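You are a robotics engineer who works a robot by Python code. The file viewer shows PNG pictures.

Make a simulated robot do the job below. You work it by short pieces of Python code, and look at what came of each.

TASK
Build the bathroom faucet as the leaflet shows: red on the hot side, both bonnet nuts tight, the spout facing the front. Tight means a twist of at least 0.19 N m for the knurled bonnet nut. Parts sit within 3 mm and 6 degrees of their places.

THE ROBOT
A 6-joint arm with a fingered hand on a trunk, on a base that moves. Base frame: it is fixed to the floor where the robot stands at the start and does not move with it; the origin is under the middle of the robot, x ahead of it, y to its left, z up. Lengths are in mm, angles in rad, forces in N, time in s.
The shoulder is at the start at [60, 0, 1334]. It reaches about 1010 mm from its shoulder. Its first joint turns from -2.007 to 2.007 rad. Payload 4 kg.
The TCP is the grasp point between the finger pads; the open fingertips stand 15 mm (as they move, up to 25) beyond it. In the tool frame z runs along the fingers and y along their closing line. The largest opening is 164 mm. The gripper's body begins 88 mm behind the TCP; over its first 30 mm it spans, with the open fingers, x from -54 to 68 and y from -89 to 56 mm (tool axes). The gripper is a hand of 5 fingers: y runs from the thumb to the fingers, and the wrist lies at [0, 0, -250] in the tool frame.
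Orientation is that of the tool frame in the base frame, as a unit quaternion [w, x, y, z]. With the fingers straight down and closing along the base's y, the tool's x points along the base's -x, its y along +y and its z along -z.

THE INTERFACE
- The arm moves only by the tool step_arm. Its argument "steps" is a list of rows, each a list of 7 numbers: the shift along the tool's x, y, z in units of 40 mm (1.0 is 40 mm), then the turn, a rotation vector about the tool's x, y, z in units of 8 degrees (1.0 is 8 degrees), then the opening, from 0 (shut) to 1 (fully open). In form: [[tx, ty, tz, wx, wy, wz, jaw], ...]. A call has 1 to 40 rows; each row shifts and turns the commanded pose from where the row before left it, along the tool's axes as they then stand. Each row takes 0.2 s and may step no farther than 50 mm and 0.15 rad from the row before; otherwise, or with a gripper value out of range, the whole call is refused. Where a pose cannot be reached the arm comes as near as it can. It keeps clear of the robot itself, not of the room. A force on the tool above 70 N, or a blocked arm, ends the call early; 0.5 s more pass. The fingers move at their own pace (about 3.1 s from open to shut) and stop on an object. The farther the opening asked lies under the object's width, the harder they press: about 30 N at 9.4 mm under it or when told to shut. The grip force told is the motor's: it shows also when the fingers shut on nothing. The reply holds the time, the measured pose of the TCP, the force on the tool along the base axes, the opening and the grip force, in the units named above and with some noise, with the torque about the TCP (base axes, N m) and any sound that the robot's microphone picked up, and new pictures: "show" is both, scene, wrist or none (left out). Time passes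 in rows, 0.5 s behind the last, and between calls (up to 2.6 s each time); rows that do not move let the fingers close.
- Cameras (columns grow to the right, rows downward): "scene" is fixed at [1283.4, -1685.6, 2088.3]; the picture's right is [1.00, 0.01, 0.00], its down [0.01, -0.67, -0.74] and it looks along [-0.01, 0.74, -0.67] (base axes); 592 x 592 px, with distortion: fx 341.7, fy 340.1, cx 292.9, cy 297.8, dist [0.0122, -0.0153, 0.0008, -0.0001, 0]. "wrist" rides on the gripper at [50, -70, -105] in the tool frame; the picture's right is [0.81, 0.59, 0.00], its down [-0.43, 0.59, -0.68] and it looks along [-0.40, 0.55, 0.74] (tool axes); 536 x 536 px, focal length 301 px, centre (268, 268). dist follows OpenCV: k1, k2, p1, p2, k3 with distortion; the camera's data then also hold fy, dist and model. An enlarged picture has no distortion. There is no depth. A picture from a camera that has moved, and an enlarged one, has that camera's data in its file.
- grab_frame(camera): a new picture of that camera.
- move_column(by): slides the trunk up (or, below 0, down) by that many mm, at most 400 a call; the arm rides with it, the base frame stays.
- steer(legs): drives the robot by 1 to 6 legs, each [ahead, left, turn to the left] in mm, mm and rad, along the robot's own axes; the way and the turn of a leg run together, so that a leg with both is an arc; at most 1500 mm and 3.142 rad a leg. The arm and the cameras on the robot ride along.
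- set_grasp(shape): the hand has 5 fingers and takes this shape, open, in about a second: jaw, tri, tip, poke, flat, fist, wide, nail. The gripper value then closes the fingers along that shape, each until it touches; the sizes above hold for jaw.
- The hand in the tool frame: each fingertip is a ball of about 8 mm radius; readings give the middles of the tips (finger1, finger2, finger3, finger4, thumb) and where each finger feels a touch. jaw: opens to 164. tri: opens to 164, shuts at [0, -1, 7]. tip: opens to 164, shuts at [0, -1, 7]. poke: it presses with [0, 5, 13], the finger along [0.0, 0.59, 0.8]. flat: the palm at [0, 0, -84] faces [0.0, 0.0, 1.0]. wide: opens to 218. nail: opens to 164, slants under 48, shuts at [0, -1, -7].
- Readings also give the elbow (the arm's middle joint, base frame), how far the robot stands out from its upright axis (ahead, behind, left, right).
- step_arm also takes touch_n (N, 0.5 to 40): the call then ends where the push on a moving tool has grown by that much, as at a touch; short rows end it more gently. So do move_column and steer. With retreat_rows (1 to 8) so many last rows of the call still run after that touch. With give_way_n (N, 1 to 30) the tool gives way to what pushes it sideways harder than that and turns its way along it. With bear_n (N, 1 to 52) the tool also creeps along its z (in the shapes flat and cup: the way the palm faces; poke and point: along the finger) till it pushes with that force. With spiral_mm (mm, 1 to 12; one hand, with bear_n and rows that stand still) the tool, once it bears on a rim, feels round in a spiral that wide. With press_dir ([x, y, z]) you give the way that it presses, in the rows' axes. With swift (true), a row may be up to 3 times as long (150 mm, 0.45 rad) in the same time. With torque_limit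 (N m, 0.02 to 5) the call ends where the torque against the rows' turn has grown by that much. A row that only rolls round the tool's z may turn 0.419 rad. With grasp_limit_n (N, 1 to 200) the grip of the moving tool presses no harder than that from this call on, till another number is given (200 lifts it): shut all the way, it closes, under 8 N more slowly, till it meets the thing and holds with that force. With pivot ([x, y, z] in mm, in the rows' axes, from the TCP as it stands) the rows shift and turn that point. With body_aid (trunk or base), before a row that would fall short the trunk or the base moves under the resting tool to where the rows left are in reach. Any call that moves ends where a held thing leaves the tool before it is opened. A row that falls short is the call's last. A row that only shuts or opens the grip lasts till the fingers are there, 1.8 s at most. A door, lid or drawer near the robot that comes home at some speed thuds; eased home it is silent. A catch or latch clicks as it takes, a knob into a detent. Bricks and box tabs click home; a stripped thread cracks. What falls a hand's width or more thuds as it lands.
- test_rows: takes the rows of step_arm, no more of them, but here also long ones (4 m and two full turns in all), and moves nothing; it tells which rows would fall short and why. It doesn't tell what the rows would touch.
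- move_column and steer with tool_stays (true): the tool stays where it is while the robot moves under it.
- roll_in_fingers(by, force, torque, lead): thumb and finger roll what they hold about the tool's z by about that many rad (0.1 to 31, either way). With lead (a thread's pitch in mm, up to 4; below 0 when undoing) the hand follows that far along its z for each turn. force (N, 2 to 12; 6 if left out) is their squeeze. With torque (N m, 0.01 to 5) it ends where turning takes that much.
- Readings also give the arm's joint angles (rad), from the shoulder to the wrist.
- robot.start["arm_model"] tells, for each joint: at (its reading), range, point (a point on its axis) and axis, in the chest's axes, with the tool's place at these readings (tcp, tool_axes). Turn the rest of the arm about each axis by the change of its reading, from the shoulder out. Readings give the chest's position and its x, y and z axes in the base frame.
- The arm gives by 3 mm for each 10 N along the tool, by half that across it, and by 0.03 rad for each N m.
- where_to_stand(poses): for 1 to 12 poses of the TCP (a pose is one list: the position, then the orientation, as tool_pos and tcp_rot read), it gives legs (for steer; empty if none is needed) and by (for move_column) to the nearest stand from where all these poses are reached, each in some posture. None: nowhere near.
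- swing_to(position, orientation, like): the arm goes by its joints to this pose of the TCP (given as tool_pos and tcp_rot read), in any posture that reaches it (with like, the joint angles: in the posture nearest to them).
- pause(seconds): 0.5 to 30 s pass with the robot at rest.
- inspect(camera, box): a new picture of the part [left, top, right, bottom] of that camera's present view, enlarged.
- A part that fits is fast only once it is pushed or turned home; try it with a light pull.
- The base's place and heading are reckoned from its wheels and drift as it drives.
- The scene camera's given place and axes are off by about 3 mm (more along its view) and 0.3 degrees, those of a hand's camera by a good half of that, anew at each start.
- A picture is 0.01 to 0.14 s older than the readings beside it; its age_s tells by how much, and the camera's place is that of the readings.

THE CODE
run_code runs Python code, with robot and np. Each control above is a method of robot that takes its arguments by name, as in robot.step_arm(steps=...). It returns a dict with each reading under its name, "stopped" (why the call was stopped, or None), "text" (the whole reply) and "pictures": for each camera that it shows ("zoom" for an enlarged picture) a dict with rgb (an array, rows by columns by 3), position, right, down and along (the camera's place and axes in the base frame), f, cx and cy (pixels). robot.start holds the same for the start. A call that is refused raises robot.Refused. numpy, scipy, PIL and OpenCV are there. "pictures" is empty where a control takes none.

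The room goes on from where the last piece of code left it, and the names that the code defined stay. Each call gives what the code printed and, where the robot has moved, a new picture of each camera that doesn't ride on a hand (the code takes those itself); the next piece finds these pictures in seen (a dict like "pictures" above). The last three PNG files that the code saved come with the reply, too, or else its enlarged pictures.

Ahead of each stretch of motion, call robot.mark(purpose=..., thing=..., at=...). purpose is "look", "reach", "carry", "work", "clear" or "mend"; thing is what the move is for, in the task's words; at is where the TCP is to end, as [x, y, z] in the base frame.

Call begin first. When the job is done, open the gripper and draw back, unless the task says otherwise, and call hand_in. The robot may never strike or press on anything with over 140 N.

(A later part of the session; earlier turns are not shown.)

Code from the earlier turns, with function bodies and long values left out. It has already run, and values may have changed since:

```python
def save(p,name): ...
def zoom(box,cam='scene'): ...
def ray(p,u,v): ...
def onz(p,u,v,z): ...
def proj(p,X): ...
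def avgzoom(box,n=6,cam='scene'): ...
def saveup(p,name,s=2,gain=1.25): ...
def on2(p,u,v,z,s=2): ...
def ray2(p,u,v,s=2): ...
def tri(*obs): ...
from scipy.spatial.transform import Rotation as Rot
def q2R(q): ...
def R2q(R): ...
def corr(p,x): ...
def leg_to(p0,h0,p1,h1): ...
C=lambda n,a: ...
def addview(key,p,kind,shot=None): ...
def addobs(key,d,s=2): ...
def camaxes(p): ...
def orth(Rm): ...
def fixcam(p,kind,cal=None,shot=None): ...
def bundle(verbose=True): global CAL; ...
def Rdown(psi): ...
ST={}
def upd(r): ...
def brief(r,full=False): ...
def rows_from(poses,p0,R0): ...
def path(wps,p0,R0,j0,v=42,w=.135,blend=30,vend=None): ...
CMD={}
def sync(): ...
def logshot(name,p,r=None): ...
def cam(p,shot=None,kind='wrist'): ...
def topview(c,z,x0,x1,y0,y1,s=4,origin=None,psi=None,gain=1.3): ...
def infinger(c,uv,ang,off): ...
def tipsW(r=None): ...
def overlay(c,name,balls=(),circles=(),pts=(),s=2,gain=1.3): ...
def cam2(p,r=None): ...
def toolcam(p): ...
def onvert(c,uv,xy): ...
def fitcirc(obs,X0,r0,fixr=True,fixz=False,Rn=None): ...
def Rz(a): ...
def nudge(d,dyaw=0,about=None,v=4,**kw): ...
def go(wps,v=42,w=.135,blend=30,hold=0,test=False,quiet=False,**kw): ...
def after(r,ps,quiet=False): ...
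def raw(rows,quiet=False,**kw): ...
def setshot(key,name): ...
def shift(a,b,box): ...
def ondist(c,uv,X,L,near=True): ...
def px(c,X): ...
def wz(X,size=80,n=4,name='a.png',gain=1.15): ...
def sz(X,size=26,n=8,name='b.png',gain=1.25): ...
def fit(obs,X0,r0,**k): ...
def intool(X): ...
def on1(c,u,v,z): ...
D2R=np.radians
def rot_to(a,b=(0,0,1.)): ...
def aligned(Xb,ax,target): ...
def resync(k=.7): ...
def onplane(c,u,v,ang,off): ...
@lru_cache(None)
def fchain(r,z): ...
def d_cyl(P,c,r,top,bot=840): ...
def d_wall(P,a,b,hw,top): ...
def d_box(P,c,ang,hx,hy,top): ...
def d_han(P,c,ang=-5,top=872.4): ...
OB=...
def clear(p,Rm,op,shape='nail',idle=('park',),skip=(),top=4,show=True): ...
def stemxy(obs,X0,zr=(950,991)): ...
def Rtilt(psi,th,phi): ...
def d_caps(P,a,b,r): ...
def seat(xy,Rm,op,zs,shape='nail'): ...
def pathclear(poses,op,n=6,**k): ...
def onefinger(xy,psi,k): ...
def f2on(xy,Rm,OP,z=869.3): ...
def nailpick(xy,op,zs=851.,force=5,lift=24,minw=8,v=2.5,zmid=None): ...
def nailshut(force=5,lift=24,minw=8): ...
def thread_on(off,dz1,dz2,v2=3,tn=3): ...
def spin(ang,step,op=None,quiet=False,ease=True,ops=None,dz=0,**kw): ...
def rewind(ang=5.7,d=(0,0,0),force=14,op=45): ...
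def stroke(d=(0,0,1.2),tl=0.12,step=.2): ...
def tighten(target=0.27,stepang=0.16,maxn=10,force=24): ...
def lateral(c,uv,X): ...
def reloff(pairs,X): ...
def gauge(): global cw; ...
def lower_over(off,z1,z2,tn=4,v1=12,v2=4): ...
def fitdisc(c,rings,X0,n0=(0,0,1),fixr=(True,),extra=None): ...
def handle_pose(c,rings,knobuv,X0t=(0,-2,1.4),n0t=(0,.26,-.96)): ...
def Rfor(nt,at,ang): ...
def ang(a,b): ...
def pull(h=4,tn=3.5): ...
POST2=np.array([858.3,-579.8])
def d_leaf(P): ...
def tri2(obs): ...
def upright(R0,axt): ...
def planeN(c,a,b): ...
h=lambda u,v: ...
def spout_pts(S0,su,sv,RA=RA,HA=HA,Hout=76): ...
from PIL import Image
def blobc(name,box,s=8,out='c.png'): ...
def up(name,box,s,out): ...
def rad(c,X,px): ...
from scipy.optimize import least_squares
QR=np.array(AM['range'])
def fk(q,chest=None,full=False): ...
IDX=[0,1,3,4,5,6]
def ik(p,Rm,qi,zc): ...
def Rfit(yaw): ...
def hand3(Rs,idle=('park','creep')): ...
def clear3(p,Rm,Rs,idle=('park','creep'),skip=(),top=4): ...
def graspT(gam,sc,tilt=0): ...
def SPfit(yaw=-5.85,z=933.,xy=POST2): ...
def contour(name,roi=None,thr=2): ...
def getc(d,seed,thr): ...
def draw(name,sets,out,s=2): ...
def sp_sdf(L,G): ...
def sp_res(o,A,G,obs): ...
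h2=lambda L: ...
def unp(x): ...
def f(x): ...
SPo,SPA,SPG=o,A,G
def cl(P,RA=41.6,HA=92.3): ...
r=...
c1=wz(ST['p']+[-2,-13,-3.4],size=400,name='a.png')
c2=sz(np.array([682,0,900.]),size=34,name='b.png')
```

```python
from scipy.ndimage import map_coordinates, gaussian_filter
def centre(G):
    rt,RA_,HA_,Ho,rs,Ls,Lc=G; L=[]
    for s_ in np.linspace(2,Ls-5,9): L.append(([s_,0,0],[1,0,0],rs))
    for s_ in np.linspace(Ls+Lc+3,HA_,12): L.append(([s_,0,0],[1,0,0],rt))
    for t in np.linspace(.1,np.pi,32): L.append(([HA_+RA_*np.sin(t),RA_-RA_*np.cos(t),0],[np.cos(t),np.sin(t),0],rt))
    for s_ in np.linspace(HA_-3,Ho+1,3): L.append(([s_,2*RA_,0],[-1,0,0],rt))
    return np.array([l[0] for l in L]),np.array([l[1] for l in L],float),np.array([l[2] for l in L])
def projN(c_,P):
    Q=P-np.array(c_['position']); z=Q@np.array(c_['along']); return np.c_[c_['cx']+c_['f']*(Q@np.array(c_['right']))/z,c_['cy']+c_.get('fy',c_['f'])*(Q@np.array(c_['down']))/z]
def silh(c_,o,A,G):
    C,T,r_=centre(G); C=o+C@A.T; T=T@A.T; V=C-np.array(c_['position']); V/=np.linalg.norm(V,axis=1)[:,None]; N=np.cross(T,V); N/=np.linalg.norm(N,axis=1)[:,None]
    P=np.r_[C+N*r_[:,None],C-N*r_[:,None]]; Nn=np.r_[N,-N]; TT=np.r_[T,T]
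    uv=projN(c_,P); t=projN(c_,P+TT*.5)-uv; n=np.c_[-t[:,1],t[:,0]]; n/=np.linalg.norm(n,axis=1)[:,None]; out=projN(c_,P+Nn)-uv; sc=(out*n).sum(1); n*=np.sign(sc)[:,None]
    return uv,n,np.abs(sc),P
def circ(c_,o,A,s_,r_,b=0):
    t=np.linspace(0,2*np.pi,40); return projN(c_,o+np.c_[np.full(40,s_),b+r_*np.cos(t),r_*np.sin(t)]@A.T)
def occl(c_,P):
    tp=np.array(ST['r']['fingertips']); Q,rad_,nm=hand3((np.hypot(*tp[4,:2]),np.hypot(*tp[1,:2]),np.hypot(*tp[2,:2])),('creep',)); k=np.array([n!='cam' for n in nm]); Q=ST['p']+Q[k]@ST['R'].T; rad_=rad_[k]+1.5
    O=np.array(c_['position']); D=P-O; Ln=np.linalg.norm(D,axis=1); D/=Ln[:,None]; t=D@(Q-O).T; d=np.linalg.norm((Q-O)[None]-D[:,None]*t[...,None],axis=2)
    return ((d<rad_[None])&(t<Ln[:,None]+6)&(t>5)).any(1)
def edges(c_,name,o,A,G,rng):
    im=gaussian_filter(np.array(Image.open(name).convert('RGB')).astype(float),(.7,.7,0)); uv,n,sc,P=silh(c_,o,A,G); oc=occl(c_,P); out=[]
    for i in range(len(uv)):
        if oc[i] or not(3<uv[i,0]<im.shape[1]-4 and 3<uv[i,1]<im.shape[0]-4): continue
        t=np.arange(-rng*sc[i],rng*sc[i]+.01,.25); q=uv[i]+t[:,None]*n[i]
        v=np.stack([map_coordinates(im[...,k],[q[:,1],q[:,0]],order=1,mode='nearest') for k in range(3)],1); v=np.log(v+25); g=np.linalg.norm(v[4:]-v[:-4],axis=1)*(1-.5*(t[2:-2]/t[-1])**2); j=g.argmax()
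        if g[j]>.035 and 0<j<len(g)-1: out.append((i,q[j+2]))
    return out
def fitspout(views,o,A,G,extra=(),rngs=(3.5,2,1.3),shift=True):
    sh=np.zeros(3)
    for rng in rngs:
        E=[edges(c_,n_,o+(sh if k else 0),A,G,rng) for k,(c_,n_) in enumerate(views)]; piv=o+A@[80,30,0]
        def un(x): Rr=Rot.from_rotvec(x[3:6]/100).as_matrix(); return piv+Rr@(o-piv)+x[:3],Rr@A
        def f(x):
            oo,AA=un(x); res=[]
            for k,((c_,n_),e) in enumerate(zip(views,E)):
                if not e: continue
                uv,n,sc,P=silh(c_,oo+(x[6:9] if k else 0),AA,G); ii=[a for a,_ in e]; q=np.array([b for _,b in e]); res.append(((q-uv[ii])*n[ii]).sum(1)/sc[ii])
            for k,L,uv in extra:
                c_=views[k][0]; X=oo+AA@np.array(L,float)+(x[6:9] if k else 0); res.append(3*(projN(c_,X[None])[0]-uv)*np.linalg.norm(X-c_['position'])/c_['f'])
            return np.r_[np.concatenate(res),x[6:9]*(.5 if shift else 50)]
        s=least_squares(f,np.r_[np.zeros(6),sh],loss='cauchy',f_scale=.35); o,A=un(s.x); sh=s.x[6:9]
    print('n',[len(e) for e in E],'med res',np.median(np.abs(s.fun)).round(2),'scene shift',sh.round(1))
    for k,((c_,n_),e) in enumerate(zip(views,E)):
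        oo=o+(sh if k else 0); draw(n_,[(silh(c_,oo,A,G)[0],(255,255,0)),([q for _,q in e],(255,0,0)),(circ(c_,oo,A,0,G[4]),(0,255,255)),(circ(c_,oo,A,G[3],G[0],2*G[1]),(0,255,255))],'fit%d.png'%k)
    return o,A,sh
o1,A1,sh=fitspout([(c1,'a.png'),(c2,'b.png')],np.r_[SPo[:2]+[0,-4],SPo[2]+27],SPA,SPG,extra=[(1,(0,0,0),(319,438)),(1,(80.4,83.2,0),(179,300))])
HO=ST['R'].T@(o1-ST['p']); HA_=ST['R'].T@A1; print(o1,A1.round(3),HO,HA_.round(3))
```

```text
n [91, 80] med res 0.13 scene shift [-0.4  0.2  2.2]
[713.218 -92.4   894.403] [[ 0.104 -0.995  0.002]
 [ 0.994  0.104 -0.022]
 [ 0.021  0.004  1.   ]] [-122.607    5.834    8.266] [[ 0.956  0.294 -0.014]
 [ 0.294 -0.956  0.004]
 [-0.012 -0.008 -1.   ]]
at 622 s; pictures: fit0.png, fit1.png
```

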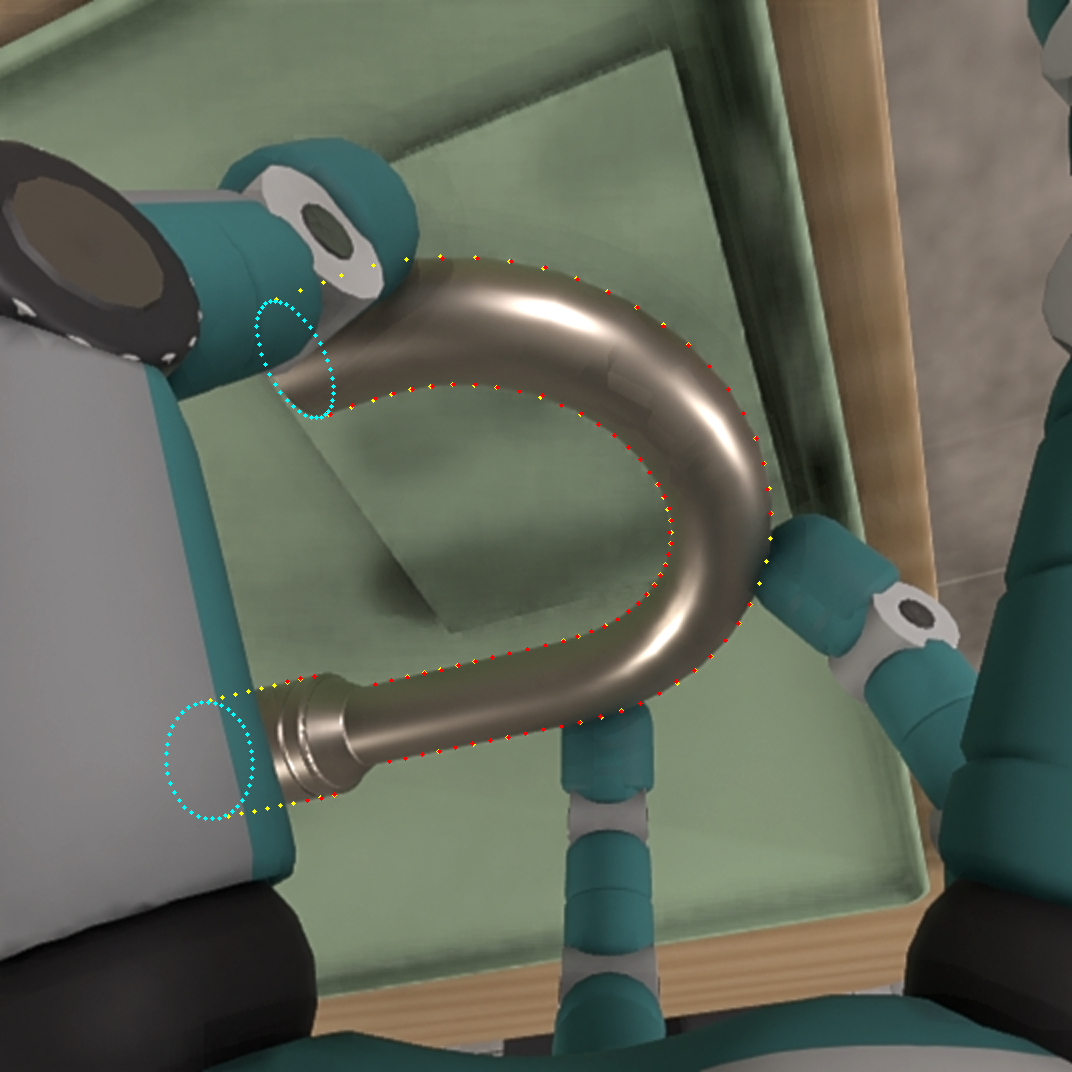

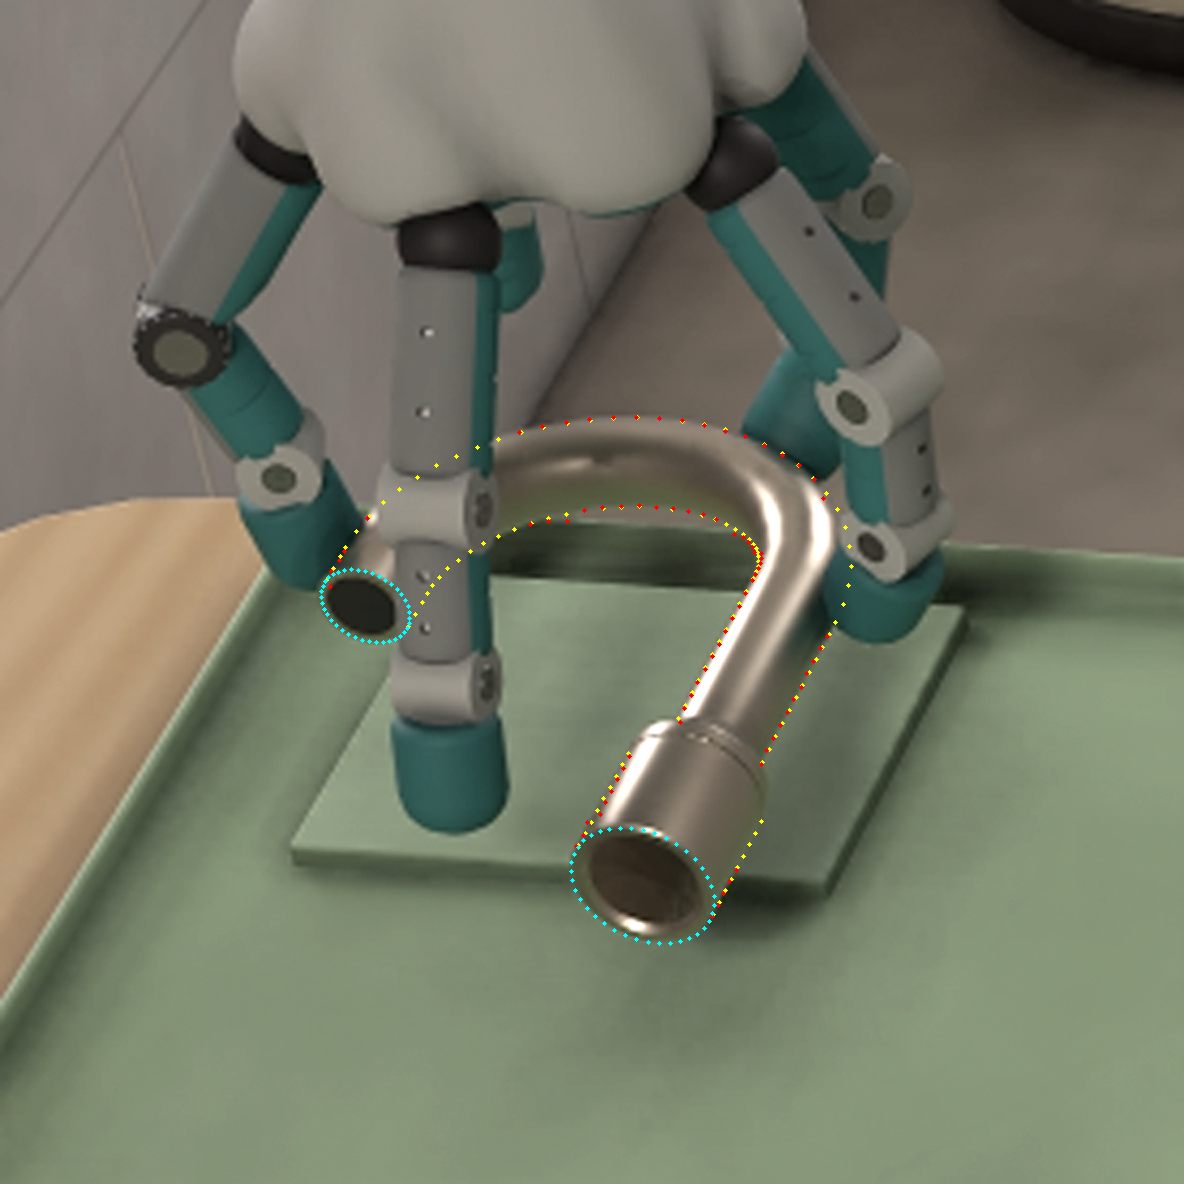

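```python
INH=(HO.copy(),HA_.copy())
def toolfor(o,A): Rm=A@INH[1].T; return o-Rm@INH[0],Rm
cz=sz(np.array([1200,-300,900.]),size=170,name='c.png',n=3)
o,A=SPfit(-5.85,933); pf,Rf=toolfor(o,A); print(pf,Rf.round(3))
print(clear3(pf,Rf,(58.3,36,57.8),idle=('creep',),skip=('spout',),top=5))
for zc in (960,930,900,870,840):
    print(zc,[ik(pf+[dx,0,dz],Rf,[-.26,0,0,2.2,1.7,1.36,-.6],zc)[0].round(2) for dx,dz in ((0,0),(10,40))])
print(robot.where_to_stand(poses=[list(map(float,np.r_[pf,R2q(Rf)])),list(map(float,np.r_[pf+[10,0,40],R2q(Rf)]))]))
```

```text
[ 900.382 -577.517 1048.581] [[ 0.291 -0.951 -0.11 ]
 [-0.044  0.101 -0.994]
 [ 0.956  0.294 -0.012]]
[(8.8, 'cold', 'palm'), (15.3, 'knob', 'f3-d'), (22.4, 'post', 'f4c-d'), (24.5, 'plate', 'f4c-d'), (32.8, 'deck', 'f4c-d')]
960 [array([-0.27,  0.08,  0.  ,  2.27,  1.76,  1.37, -1.1 ]), array([-0.27, -0.02,  0.  ,  2.27,  1.74,  1.35, -0.99])]
930 [array([-0.27,  0.02,  0.  ,  2.25,  1.74,  1.36, -1.01]), array([-0.27, -0.07,  0.  ,  2.23,  1.72,  1.34, -0.91])]
900 [array([-0.27, -0.03,  0.  ,  2.21,  1.72,  1.34, -0.93]), array([-0.27, -0.11,  0.  ,  2.19,  1.7 ,  1.33, -0.82])]
870 [array([-0.27, -0.07,  0.  ,  2.18,  1.7 ,  1.33, -0.85]), array([-0.27, -0.14,  0.  ,  2.14,  1.68,  1.32, -0.74])]
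840 [array([-0.27, -0.11,  0.  ,  2.13,  1.68,  1.32, -0.77]), array([-0.27, -0.17,  0.  ,  2.09,  1.66,  1.31, -0.66])]
{'stopped': None, 'text': 'legs: []\nby: -200.0', 'legs': [], 'by': -200.0, 'pictures': {}}
at 622 s; pictures: scene, c.png
```

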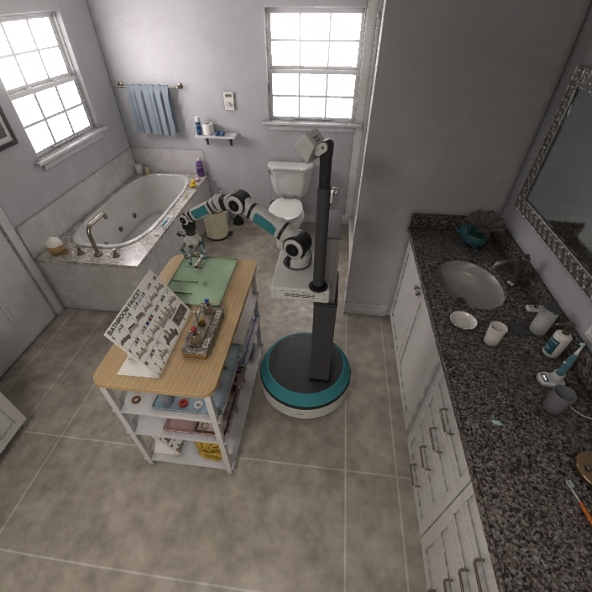

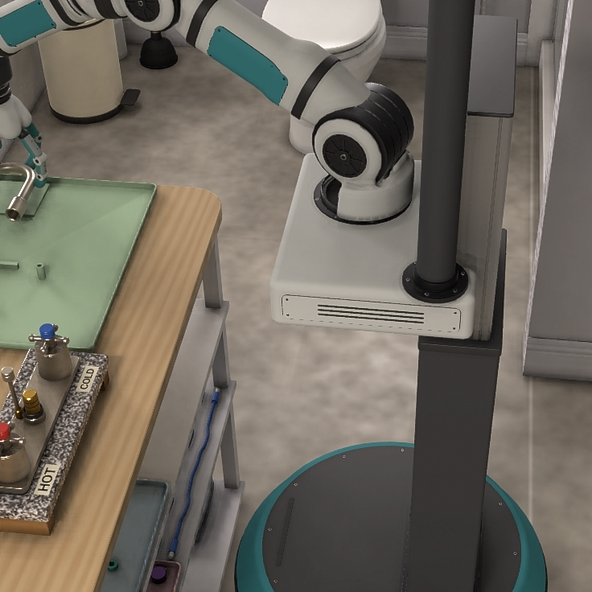

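```python
ZL=904.
oh,Ah=SPfit(-5.85,974,POST2+8*np.array([np.cos(D2R(-5.85)),np.sin(D2R(-5.85))])); ph,Rh=toolfor(oh,Ah)
qs=np.array(ST['r']['joint angles']); qe,_=ik(ph,Rh,[-.26,0,0,2.2,1.7,1.36,-.6],ZL)
def spoutclear(p,Rm,skip=('spout',)):
    C,T,r_=centre(SPG); P=p+(INH[0]+C@INH[1].T)@Rm.T
    return min((round(float((f_(P)-r_).min()),1),k) for k,f_ in OB.items() if k not in skip)
def Rax(az,el,xref):
    z=np.array([np.cos(D2R(el))*np.cos(D2R(az)),np.cos(D2R(el))*np.sin(D2R(az)),-np.sin(D2R(el))]); x=xref-z*(xref@z); x/=np.linalg.norm(x); return np.array([x,np.cross(z,x),z]).T
def check(wps,p0,R0,qi,zc,**k):
    ps=path(wps,p0,R0,0,**k); q=np.array(qi); out=[]; Q=[]
    for p,Rm,j in ps:
        q,e=ik(p,Rm,q,zc); Q.append(q); out.append((clear3(p,Rm,(58.3,36,57.8),idle=('creep',),skip=('spout',),top=1)[0],spoutclear(p,Rm)))
    Q=np.array(Q); print(len(ps),'rows; qmin',Q.min(0).round(2),'qmax',Q.max(0).round(2),'max dq',np.abs(np.diff(Q,axis=0)).max(0).round(2)); print(' hand',min(o_[0] for o_ in out[2:]),'spout',min(o_[1] for o_ in out[2:])); return Q
def mid(t,p,zc,j6):
    q=qs*(1-t)+qe*t; 
    for it in range(4):
        ch=np.array(ST['r']['chest position']); ch[2]=zc; q[5]=j6; _,Rm=fk(q,ch); q2,_=ik(p,Rm,q,zc); q[[0,1,3]]=q2[[0,1,3]]
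    return Rm
pM=np.array([860,-330,1130.])
for j6 in (.9,1.,1.1):
    RM=mid(.55,pM,1040,j6); print(j6,RM.round(2).tolist(),ik(pM,RM,qs*.45+qe*.55,1174)[0].round(2),ik(pM,RM,qs*.45+qe*.55,ZL)[0].round(2))
print(qs,qe.round(2))
```

```text
0.9 [[-0.76, -0.33, -0.56], [0.01, 0.86, -0.52], [0.65, -0.4, -0.64]] [ 0.11 -0.16  0.    2.45  1.27  0.72  0.19] [ 0.11 -0.38  0.    1.93  0.77  1.13  0.98]
1.0 [[-0.79, -0.35, -0.5], [-0.0, 0.82, -0.57], [0.61, -0.45, -0.65]] [ 0.14 -0.11  0.    2.4   1.2   0.81  0.25] [ 0.14 -0.32  0.    1.88  0.8   1.22  0.96]
1.1 [[-0.83, -0.36, -0.43], [-0.02, 0.78, -0.62], [0.56, -0.5, -0.65]] [ 0.16 -0.06  0.    2.34  1.14  0.91  0.29] [ 0.16 -0.27  0.    1.84  0.83  1.32  0.95]
[ 0.333  1.009  0.     1.098 -0.009  1.033  2.51 ] [-0.27 -0.1   0.    2.19  1.7   1.33 -0.83]
at 622 s; pictures: none, as the robot has not moved
```

```python
def marg(q): return min(np.minimum(q-QR[:,0],QR[:,1]-q)[IDX])
res=[]
for pM in ([780,-250,1050],[820,-300,1060],[820,-300,1100],[860,-360,1100],[860,-400,1130],[900,-440,1130]):
    pM=np.array(pM,float)
    for az in (215,230,245):
        for el in (15,30,45):
            RM=Rax(az,el,np.array([0,0,1.])); qa,ea=ik(pM,RM,[0,0,0,2.2,1.3,1,0],1174); qb,eb=ik(pM,RM,[0,0,0,2.,1.,1,.5],ZL)
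            res.append((round(min(marg(qa),marg(qb)),2),pM.tolist(),az,el,qa.round(2).tolist(),qb.round(2).tolist()))
res.sort(key=lambda x:-x[0])
for x in res[:14]: print(x)
```

```text
(np.float64(0.21), [780.0, -250.0, 1050.0], 230, 30, [0.34, 0.38, 0.0, 2.16, 1.45, 1.01, -0.87], [0.34, -0.03, 0.0, 1.9, 1.11, 1.21, -0.15])
(np.float64(0.2), [780.0, -250.0, 1050.0], 230, 45, [0.25, 0.29, 0.0, 2.12, 1.15, 0.82, -0.53], [0.25, -0.02, 0.0, 1.76, 0.79, 1.21, 0.12])
(np.float64(0.18), [780.0, -250.0, 1050.0], 215, 45, [0.2, 0.2, 0.0, 2.24, 1.36, 0.61, -0.48], [0.2, -0.13, 0.0, 1.88, 0.74, 0.99, 0.37])
(np.float64(0.15), [780.0, -250.0, 1050.0], 215, 15, [0.34, 0.43, 0.0, 2.35, 1.97, 1.15, -1.22], [0.34, -0.16, 0.0, 2.19, 1.55, 1.0, -0.38])
(np.float64(0.15), [820.0, -300.0, 1060.0], 230, 15, [0.33, 0.4, 0.0, 2.35, 1.71, 1.23, -1.17], [0.33, -0.17, 0.0, 2.17, 1.43, 1.23, -0.37])
(np.float64(0.14), [780.0, -250.0, 1050.0], 215, 30, [0.28, 0.28, 0.0, 2.32, 1.77, 0.84, -0.95], [0.28, -0.17, 0.0, 2.05, 1.14, 0.93, -0.0])
(np.float64(0.14), [820.0, -300.0, 1060.0], 230, 45, [0.16, 0.15, 0.0, 2.28, 1.21, 0.76, -0.52], [0.16, -0.17, 0.0, 1.89, 0.78, 1.17, 0.2])
(np.float64(0.14), [820.0, -300.0, 1100.0], 230, 45, [0.16, 0.07, 0.0, 2.25, 1.11, 0.8, -0.38], [0.16, -0.17, 0.0, 1.79, 0.75, 1.24, 0.27])
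(np.float64(0.13), [780.0, -250.0, 1050.0], 230, 15, [0.39, 0.52, 0.0, 2.17, 1.63, 1.25, -1.1], [0.39, 0.0, 0.0, 2.02, 1.41, 1.29, -0.41])
(np.float64(0.12), [820.0, -300.0, 1060.0], 230, 30, [0.26, 0.24, 0.0, 2.34, 1.54, 0.96, -0.91], [0.26, -0.19, 0.0, 2.04, 1.11, 1.15, -0.09])
(np.float64(0.11), [820.0, -300.0, 1100.0], 230, 15, [0.33, 0.28, 0.0, 2.36, 1.68, 1.22, -1.06], [0.33, -0.2, 0.0, 2.1, 1.4, 1.24, -0.26])
(np.float64(0.11), [820.0, -300.0, 1100.0], 230, 30, [0.26, 0.14, 0.0, 2.33, 1.46, 0.97, -0.78], [0.26, -0.21, 0.0, 1.95, 1.08, 1.2, 0.01])
(np.float64(0.08), [860.0, -400.0, 1130.0], 245, 45, [-0.03, -0.03, 0.0, 2.27, 1.03, 0.88, -0.32], [-0.03, -0.2, 0.0, 1.75, 0.75, 1.34, 0.28])
(np.float64(0.07), [860.0, -400.0, 1130.0], 245, 15, [0.14, 0.18, 0.0, 2.39, 1.58, 1.25, -0.98], [0.14, -0.25, 0.0, 2.06, 1.36, 1.33, -0.2])
at 622 s; pictures: none, as the robot has not moved
```

```python
pM=np.array([790,-260,1055.]); RM=Rax(230,38,np.array([0,0,1.])); RM=RM@Rot.from_rotvec([0,0,D2R(-10)]).as_matrix()
qM,_=ik(pM,RM,[.3,.3,0,2.1,1.3,.9,-.6],1174); qM2,_=ik(pM,RM,[.3,0,0,1.8,.9,1.2,0],ZL); print(qM.round(2),qM2.round(2))
def vias(qa,qb,pts,zc):
    ch=np.array(ST['r']['chest position']); ch[2]=zc
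    return [(np.array(p,float),fk(qa*(1-t)+qb*t,ch)[1],None) for t,p in pts]
leg1=vias(qs,qM,[(.08,[688,18,945]),(.38,[718,-65,1000]),(.7,[755,-165,1035])],1174)+[(pM,RM,None)]
Q=check(leg1,CMD['p'],CMD['R'],qs,1174,v=30,w=.125,blend=30)
go(leg1,v=30,w=.125,blend=30,test=True)
leg2=vias(qM2,qe,[(.45,[880,-400,1128]),(.9,[922,-560,1135])],ZL)+[(ph+[3,0,18],Rh,None),(ph,Rh,None)]
Q=check(leg2,pM,RM,qM2,ZL,v=26,w=.1,blend=30); print(Q.round(2))
```

```text
[ 0.28  0.29  0.    2.18  1.32  0.89 -0.88] [ 0.28 -0.07  0.    1.85  0.94  1.19 -0.16]
24 rows; qmin [ 0.28  0.29  0.    1.1   0.02  0.89 -0.88] qmax [0.38 0.99 0.   2.18 1.32 1.09 2.44] max dq [0.01 0.05 0.   0.07 0.08 0.04 0.17]
 hand (65.4, 'rim+y', 'f1c-d') spout (68.2, 'rod')
24 rows every row is in reach
fingertips at the last pose, as now bent (base frame): [[789.0, -331.0, 1113.0], [758.0, -260.0, 1068.0], [759.0, -218.0, 1028.0], [835.0, -227.0, 976.0], [835.0, -296.0, 1040.0]]
17 rows; qmin [-0.28 -0.27  0.    1.87  0.96  1.21 -0.83] qmax [ 0.28 -0.08  0.    2.19  1.7   1.4  -0.18] max dq [0.06 0.07 0.   0.03 0.08 0.03 0.12]
 hand (40.1, 'post', 'f4c-d') spout (0.2, 'post')
[[ 0.28 -0.08  0.    1.87  0.96  1.21 -0.18]
 [ 0.27 -0.11  0.    1.89  1.    1.24 -0.2 ]
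 [ 0.25 -0.14  0.    1.91  1.04  1.27 -0.23]
 [ 0.23 -0.16  0.    1.94  1.08  1.31 -0.26]
 [ 0.21 -0.19  0.    1.96  1.12  1.34 -0.28]
 [ 0.19 -0.21  0.    1.98  1.15  1.36 -0.3 ]
 [ 0.16 -0.24  0.    2.    1.19  1.39 -0.32]
 [ 0.12 -0.25  0.    2.02  1.24  1.4  -0.35]
 [ 0.07 -0.27  0.    2.05  1.29  1.38 -0.38]
 [ 0.02 -0.27  0.    2.08  1.35  1.36 -0.42]
 [-0.04 -0.27  0.    2.11  1.4   1.34 -0.46]
 [-0.1  -0.26  0.    2.13  1.46  1.32 -0.51]
 [-0.16 -0.25  0.    2.14  1.52  1.31 -0.56]
 [-0.23 -0.23  0.    2.15  1.59  1.3  -0.62]
 [-0.27 -0.16  0.    2.17  1.66  1.31 -0.74]
 [-0.28 -0.11  0.    2.18  1.69  1.32 -0.81]
 [-0.27 -0.1   0.    2.19  1.7   1.33 -0.83]]
at 622 s; pictures: scene
```

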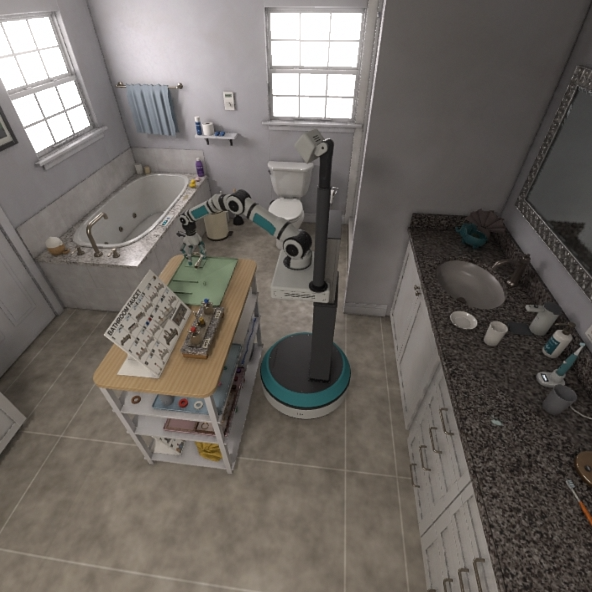

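```python
r=go(leg1,v=30,w=.125,blend=30)
print(r['text'])
def spw(): return ST['p']+ST['R']@INH[0],ST['R']@INH[1]
def look(ws=400,ss=36):
    global c1,c2
    c1=wz(ST['p']+ST['R']@np.array([-12,-4,3.4]),size=ws,name='a.png'); o,A=spw(); c2=sz(o+A@[60,30,0],size=ss,name='b.png')
look()
```

```text
t 628.1 pos [790.3, -261.1, 1050.7] psi 2.5512 z [-0.503 -0.601 -0.62 ] F [0.0, -0.4, -1.7] T [0.01, 0.02, -0.05] w 88.7 gf 15.7 stopped None
    fingertips: [[89.0, -28.8, 4.9], [20.0, 29.2, 6.6], [-34.6, 47.3, 6.1], [-89.0, -28.4, 5.5], [0.5, -58.3, 6.3]]
    touch: [-, [16.2, 25.7, 6.6], [-32.3, 42.0, 7.2], -, [-1.9, -54.3, 7.4]]
    err [ 0.3 -1.1 -4.3] rot deg [ 0.15 -0.35 -0.07]
t: 628.1
tool_pos: [790.3, -261.1, 1050.7]
tcp_rot: [-0.409, -0.449, 0.78, -0.15]
wrist_force: [0.0, -0.4, -1.7]
wrist_torque: [0.01, 0.02, -0.05]
grip_width: 88.7
finger_force: 15.7
shape: tri
fingertips: [[89.0, -28.8, 4.9], [20.0, 29.2, 6.6], [-34.6, 47.3, 6.1], [-89.0, -28.4, 5.5], [0.5, -58.3, 6.3]]
touch: [-, [16.2, 25.7, 6.6], [-32.3, 42.0, 7.2], -, [-1.9, -54.3, 7.4]]
joint angles: [0.276, 0.29, 0.0, 2.185, 1.319, 0.878, -0.876]
elbow: [1177.9, -213.7, 1500.8]
joints allow a turn about the tool's z of: [3.84, -2.094]
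trunk travel left (down, up): [-702.0, 288.0]
robot x, y, heading: [1364.7, -276.2, 3.03]
stands out: [625.0, 310.0, 309.0, 308.0]
chest position: [1365.4, -275.4, 1173.4]
chest axes: [[-0.9941, 0.1082, -0.0013], [-0.1082, -0.9941, -0.0005], [-0.0013, -0.0004, 1.0]]
at 628 s; pictures: scene, a.png, b.png
```

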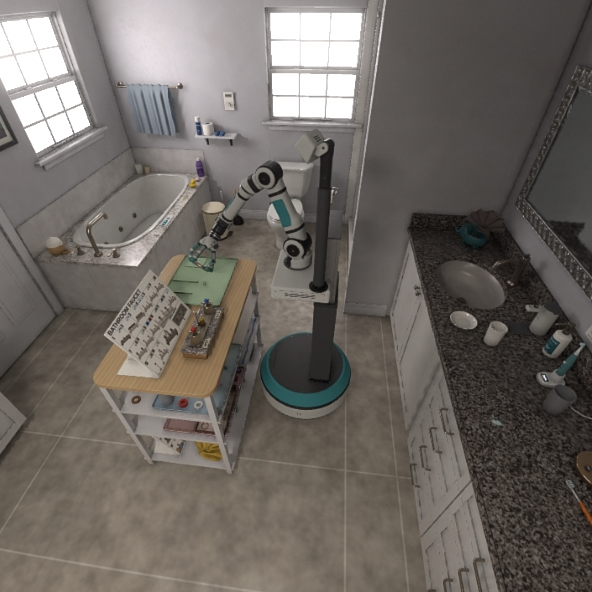

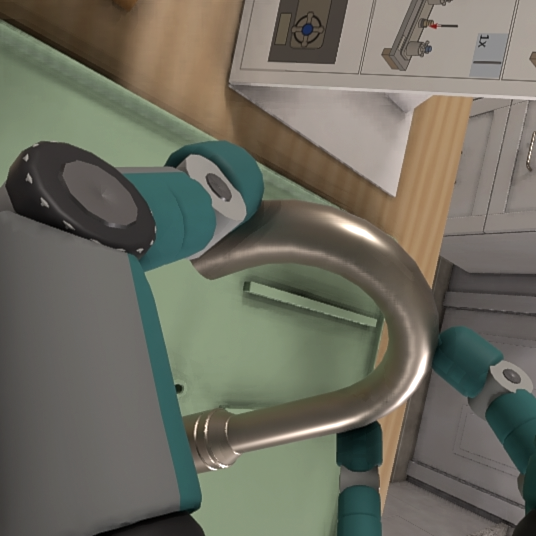

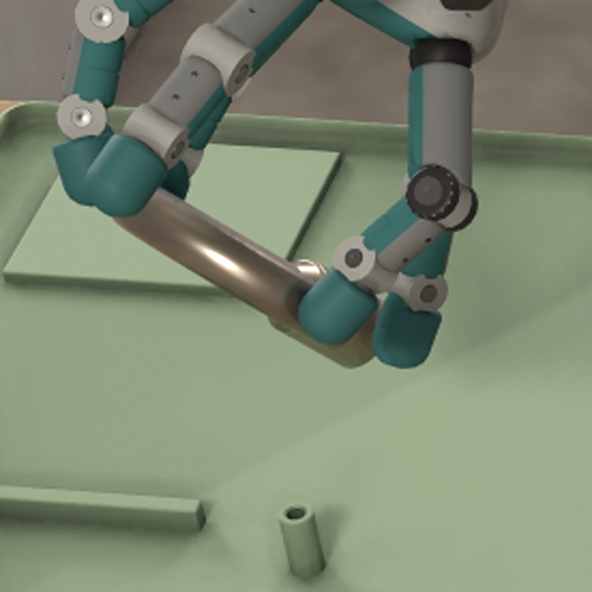

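```python
r=upd(robot.move_column(by=-250,tool_stays=True)); print(r['text']); sync()
ZL=ST['r']['chest position'][2]
qe,_=ik(ph,Rh,[-.26,0,0,2.2,1.7,1.36,-.6],ZL); qM2=np.array(ST['r']['joint angles']); print(qe.round(2))
up_=np.array([0,0,1.]); rl=lambda d:Rot.from_rotvec([0,0,D2R(d)]).as_matrix()
leg2=[(np.array([860,-390,1112.]),Rax(238,22,up_)@rl(-13),None),(np.array([916,-530,1128.]),Rax(257,6,up_)@rl(-16),None),(ph+[3,0,20],Rh,None),(ph,Rh,None)]
Q=check(leg2,CMD['p'],CMD['R'],qM2,ZL,v=26,w=.1,blend=30); print(Q.round(2))
ps=path(leg2,CMD['p'],CMD['R'],0,v=26,w=.1,blend=30); print([spoutclear(p,Rm,skip=('spout','post')) for p,Rm,j in ps])
go(leg2,v=26,w=.1,blend=30,test=True)
```

```text
t: 632.2
tool_pos: [792.2, -260.6, 1053.4]
tcp_rot: [-0.409, -0.448, 0.781, -0.148]
wrist_force: [-0.4, -0.8, -1.6]
wrist_torque: [0.0, -0.02, 0.01]
grip_width: 88.6
finger_force: 16.0
shape: tri
fingertips: [[89.0, -28.8, 4.9], [20.0, 29.2, 6.6], [-33.7, 45.6, 6.6], [-89.0, -28.4, 5.5], [0.5, -58.3, 6.3]]
touch: [-, [15.3, 26.5, 6.2], [-33.1, 41.8, 6.8], -, [-2.3, -54.1, 6.5]]
joint angles: [0.276, -0.056, 0.0, 1.901, 0.951, 1.157, -0.202]
elbow: [1287.2, -260.6, 1281.6]
trunk travel left (down, up): [-452.0, 538.0]
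robot x, y, heading: [1364.7, -276.2, 3.03]
stands out: [625.0, 310.0, 309.0, 308.0]
chest position: [1366.0, -275.0, 926.1]
chest axes: [[-0.9941, 0.1082, -0.0009], [-0.1082, -0.9941, -0.0007], [-0.001, -0.0006, 1.0]]
[-0.27 -0.07  0.    2.21  1.71  1.34 -0.89]
17 rows; qmin [-0.27 -0.31  0.    1.92  0.97  1.16 -0.89] qmax [ 0.27 -0.07  0.    2.23  1.71  1.34 -0.22] max dq [0.06 0.07 0.   0.04 0.06 0.03 0.08]
 hand (37.4, 'cold', 'f4c-d') spout (0.2, 'post')
[[ 0.27 -0.08  0.    1.92  0.97  1.16 -0.22]
 [ 0.26 -0.11  0.    1.96  1.02  1.17 -0.24]
 [ 0.24 -0.15  0.    2.    1.06  1.17 -0.27]
 [ 0.22 -0.19  0.    2.03  1.11  1.18 -0.29]
 [ 0.19 -0.23  0.    2.07  1.16  1.18 -0.32]
 [ 0.16 -0.26  0.    2.1   1.21  1.18 -0.34]
 [ 0.13 -0.3   0.    2.14  1.26  1.17 -0.37]
 [ 0.09 -0.31  0.    2.16  1.31  1.19 -0.41]
 [ 0.05 -0.31  0.    2.18  1.36  1.21 -0.46]
 [ 0.   -0.3   0.    2.2   1.42  1.22 -0.5 ]
 [-0.04 -0.29  0.    2.21  1.47  1.24 -0.55]
 [-0.09 -0.28  0.    2.23  1.52  1.25 -0.6 ]
 [-0.15 -0.26  0.    2.23  1.57  1.27 -0.66]
 [-0.2  -0.2   0.    2.22  1.63  1.29 -0.74]
 [-0.25 -0.13  0.    2.2   1.68  1.32 -0.81]
 [-0.27 -0.08  0.    2.21  1.71  1.34 -0.87]
 [-0.27 -0.07  0.    2.21  1.71  1.34 -0.89]]
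[(70.8, 'rod'), (78.9, 'rod'), (92.6, 'rod'), (109.9, 'rod'), (114.1, 'cold'), (107.7, 'cold'), (102.7, 'cold'), (79.4, 'cold'), (53.1, 'cold'), (28.9, 'cold'), (13.1, 'cold'), (0.6, 'cold'), (8.4, 'cold'), (24.6, 'cold'), (12.1, 'knob'), (7.7, 'knob'), (6.6, 'knob')]
17 rows would fall short: row 8, 9 (row 8: the arm would meet the robot's body; short by 13.0 mm and 0.035 rad; another posture of the arm reaches the last pose; with body_aid the robot looks for a place from which the rows are in reach)
fingertips at the last pose, as now bent (base frame): [[962.0, -589.0, 1163.0], [886.0, -582.0, 1115.0], [854.0, -578.0, 1068.0], [910.0, -582.0, 993.0], [963.0, -589.0, 1070.0]]
at 632 s; pictures: scene
```

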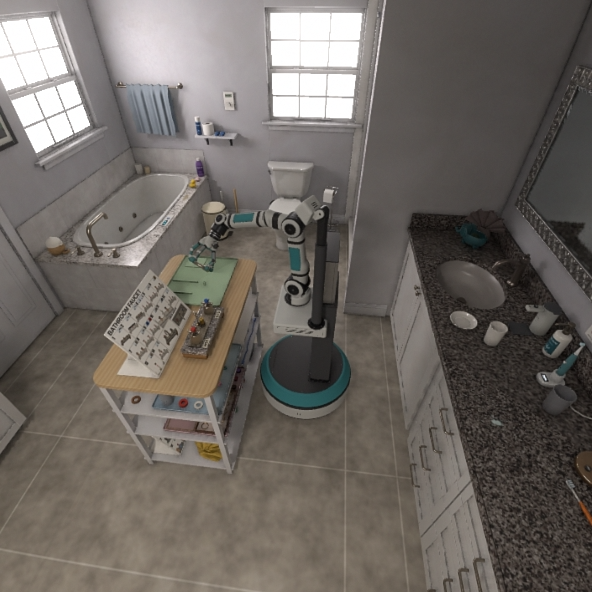

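```python
Cc,Tc,rc=centre(SPG); tt=np.linspace(0,2*np.pi,12,endpoint=False)
SPTS=np.r_[np.c_[np.zeros(12),13.8*np.cos(tt),13.8*np.sin(tt)],Cc[4:]]; SRAD=np.r_[np.zeros(12),rc[4:]]
def spoutclear(p,Rm,skip=('spout',)):
    P=p+(INH[0]+SPTS@INH[1].T)@Rm.T
    return min((round(float((f_(P)-SRAD).min()),1),k) for k,f_ in OB.items() if k not in skip)
def ev(wps,show=False):
    ps=path(wps,CMD['p'],CMD['R'],0,v=26,w=.1,blend=30); q=qM2.copy(); Q=[]; sc=[]; hc=[]
    for p,Rm,j in ps:
        q,e=ik(p,Rm,q,ZL); Q.append(q); sc.append(spoutclear(p,Rm,skip=('spout','post','knob','tube'))[0]); hc.append(clear3(p,Rm,(58.3,36,57.8),idle=('creep',),skip=('spout',),top=1)[0][0])
    Q=np.array(Q); return len(ps),Q[:,1].min().round(2),Q[:,5].max().round(2),min(sc),min(hc),min(spoutclear(p,Rm,skip=('spout','post','cold'))[0] for p,Rm,j in ps)
cands={}
for k,(p1,a1,e1,p2,a2,e2) in enumerate([([820,-370,1100],240,12,[875,-520,1138],257,0),([810,-370,1100],238,10,[865,-510,1140],254,0),([815,-380,1110],240,8,[880,-540,1140],258,0),([825,-380,1110],242,6,[885,-530,1140],258,0)]):
    w=[(np.array(p1,float),Rax(a1,e1,up_)@rl(-14),None),(np.array(p2,float),Rax(a2,e2,up_)@rl(-17),None),(ph+[0,0,32],Rh,None),(ph,Rh,None)]; cands[k]=w; print(k,ev(w))
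```

```text
0 (17, np.float64(-0.14), np.float64(1.35), 27.0, 22.3, 6.0)
1 (18, np.float64(-0.14), np.float64(1.34), 34.5, 23.6, 6.0)
2 (18, np.float64(-0.14), np.float64(1.34), 28.9, 21.3, 6.0)
3 (18, np.float64(-0.15), np.float64(1.36), 25.3, 22.3, 6.2)
at 632 s; pictures: none, as the robot has not moved
```

```python
leg2=cands[0]
leg2=leg2[:2]+[(ph+[4,0,32],Rh,None),(ph+[2,0,2],Rh,None)]
rows=rows_from(path(leg2,CMD['p'],CMD['R'],CMD['j'],v=24,w=.1,blend=30),CMD['p'],CMD['R']); t_=robot.test_rows(steps=rows)['text']; print(t_)
if 'every row' in t_:
    r=go(leg2,v=24,w=.1,blend=30,hold=2)
    print(r['text']); look(ss=30)
```

```text
every row is in reach
fingertips at the last pose, as now bent (base frame): [[964.0, -589.0, 1165.0], [888.0, -582.0, 1116.0], [856.0, -578.0, 1070.0], [912.0, -582.0, 995.0], [965.0, -589.0, 1072.0]]
t 636.9 pos [910.7, -578.9, 1088.9] psi 3.0439 z [-0.102 -0.995 -0.016] F [0.3, -0.1, -1.5] T [-0.02, -0.02, -0.01] w 88.5 gf 16.1 stopped None
    mean force: [-0.16, -0.21, -1.74]
    fingertips: [[89.0, -28.8, 4.9], [19.0, 28.7, 5.8], [-33.7, 45.6, 6.6], [-89.0, -28.4, 5.5], [0.5, -58.3, 6.3]]
    touch: [-, [14.4, 25.8, 6.6], [-33.4, 41.3, 7.4], -, [-1.9, -53.9, 6.9]]
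    err [ 0.4 -0.6 -2.7] rot deg [0.23 0.05 0.42]
t: 636.9
tool_pos: [910.7, -578.9, 1088.9]
tcp_rot: [0.585, 0.551, -0.452, 0.387]
wrist_force: [0.3, -0.1, -1.5]
mean force: [-0.16, -0.21, -1.74]
wrist_torque: [-0.02, -0.02, -0.01]
grip_width: 88.5
finger_force: 16.1
shape: tri
fingertips: [[89.0, -28.8, 4.9], [19.0, 28.7, 5.8], [-33.7, 45.6, 6.6], [-89.0, -28.4, 5.5], [0.5, -58.3, 6.3]]
touch: [-, [14.4, 25.8, 6.6], [-33.4, 41.3, 7.4], -, [-1.9, -53.9, 6.9]]
joint angles: [-0.272, -0.07, 0.0, 2.217, 1.707, 1.339, -0.89]
elbow: [1292.9, -270.9, 1282.2]
joints allow a turn about the tool's z of: [3.84, -2.094]
trunk travel left (down, up): [-452.0, 538.0]
robot x, y, heading: [1364.7, -276.2, 3.03]
stands out: [506.0, 310.0, 370.0, 308.0]
chest position: [1365.1, -274.6, 925.2]
chest axes: [[-0.9941, 0.1082, -0.0007], [-0.1082, -0.9941, -0.0013], [-0.0009, -0.0012, 1.0]]
at 637 s; pictures: scene, a.png, b.png
```

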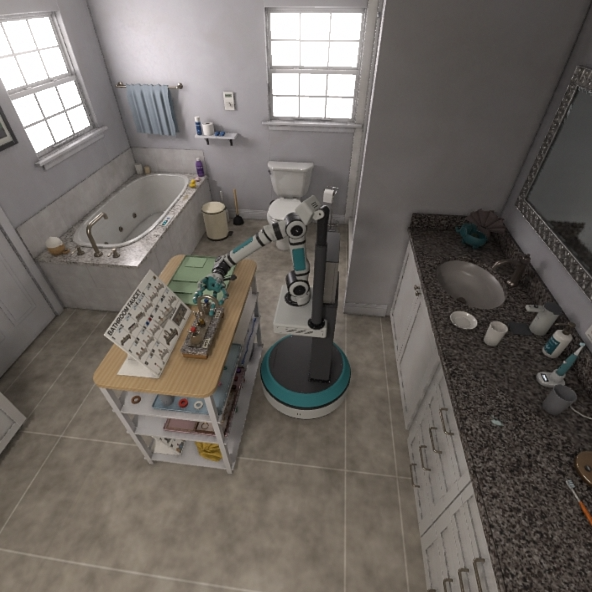

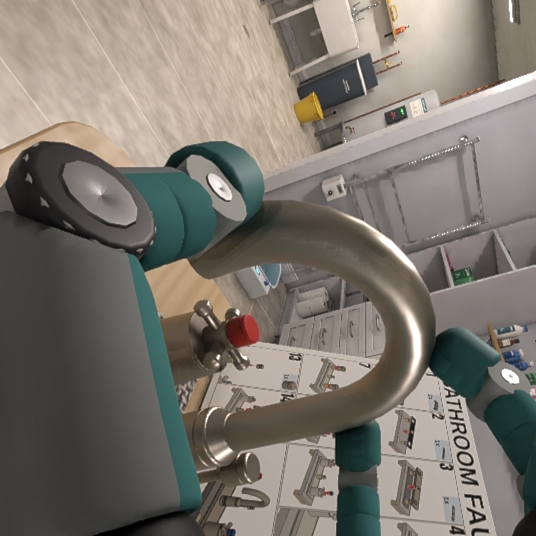

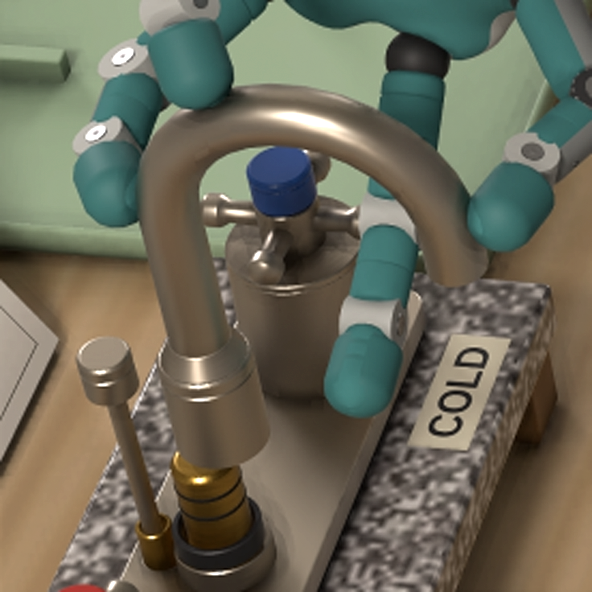

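```python
o,A=spw(); print('pred',o,A.round(3))
o2,A2,sh=fitspout([(c1,'a.png'),(c2,'b.png')],o,A,SPG)
def rep(o,A): print('socket',o.round(1),'lean x,y deg',np.degrees(A[:2,0]).round(1),'yaw',np.degrees(np.arctan2(A[1,1],A[0,1])).round(1))
rep(o2,A2); print('in tool',ST['R'].T@(o2-ST['p']),(ST['R'].T@A2).round(3))
ck=wz(np.array([840,-580,1000.]),size=90,name='k.png')
```

```text
pred [ 868.531 -581.022  973.348] [[ 0.001  0.996  0.095]
 [-0.004 -0.095  0.996]
 [ 1.    -0.001  0.004]]
n [1, 102] med res 0.1 scene shift [-0.  0. -0.]
socket [ 867.3 -584.6  974.3] lean x,y deg [0.2 0.1] yaw -5.4
in tool [-121.868    6.976   11.888] [[ 0.956  0.292 -0.019]
 [ 0.292 -0.956  0.002]
 [-0.018 -0.008 -1.   ]]
at 637 s; pictures: fit0.png, fit1.png, k.png
```

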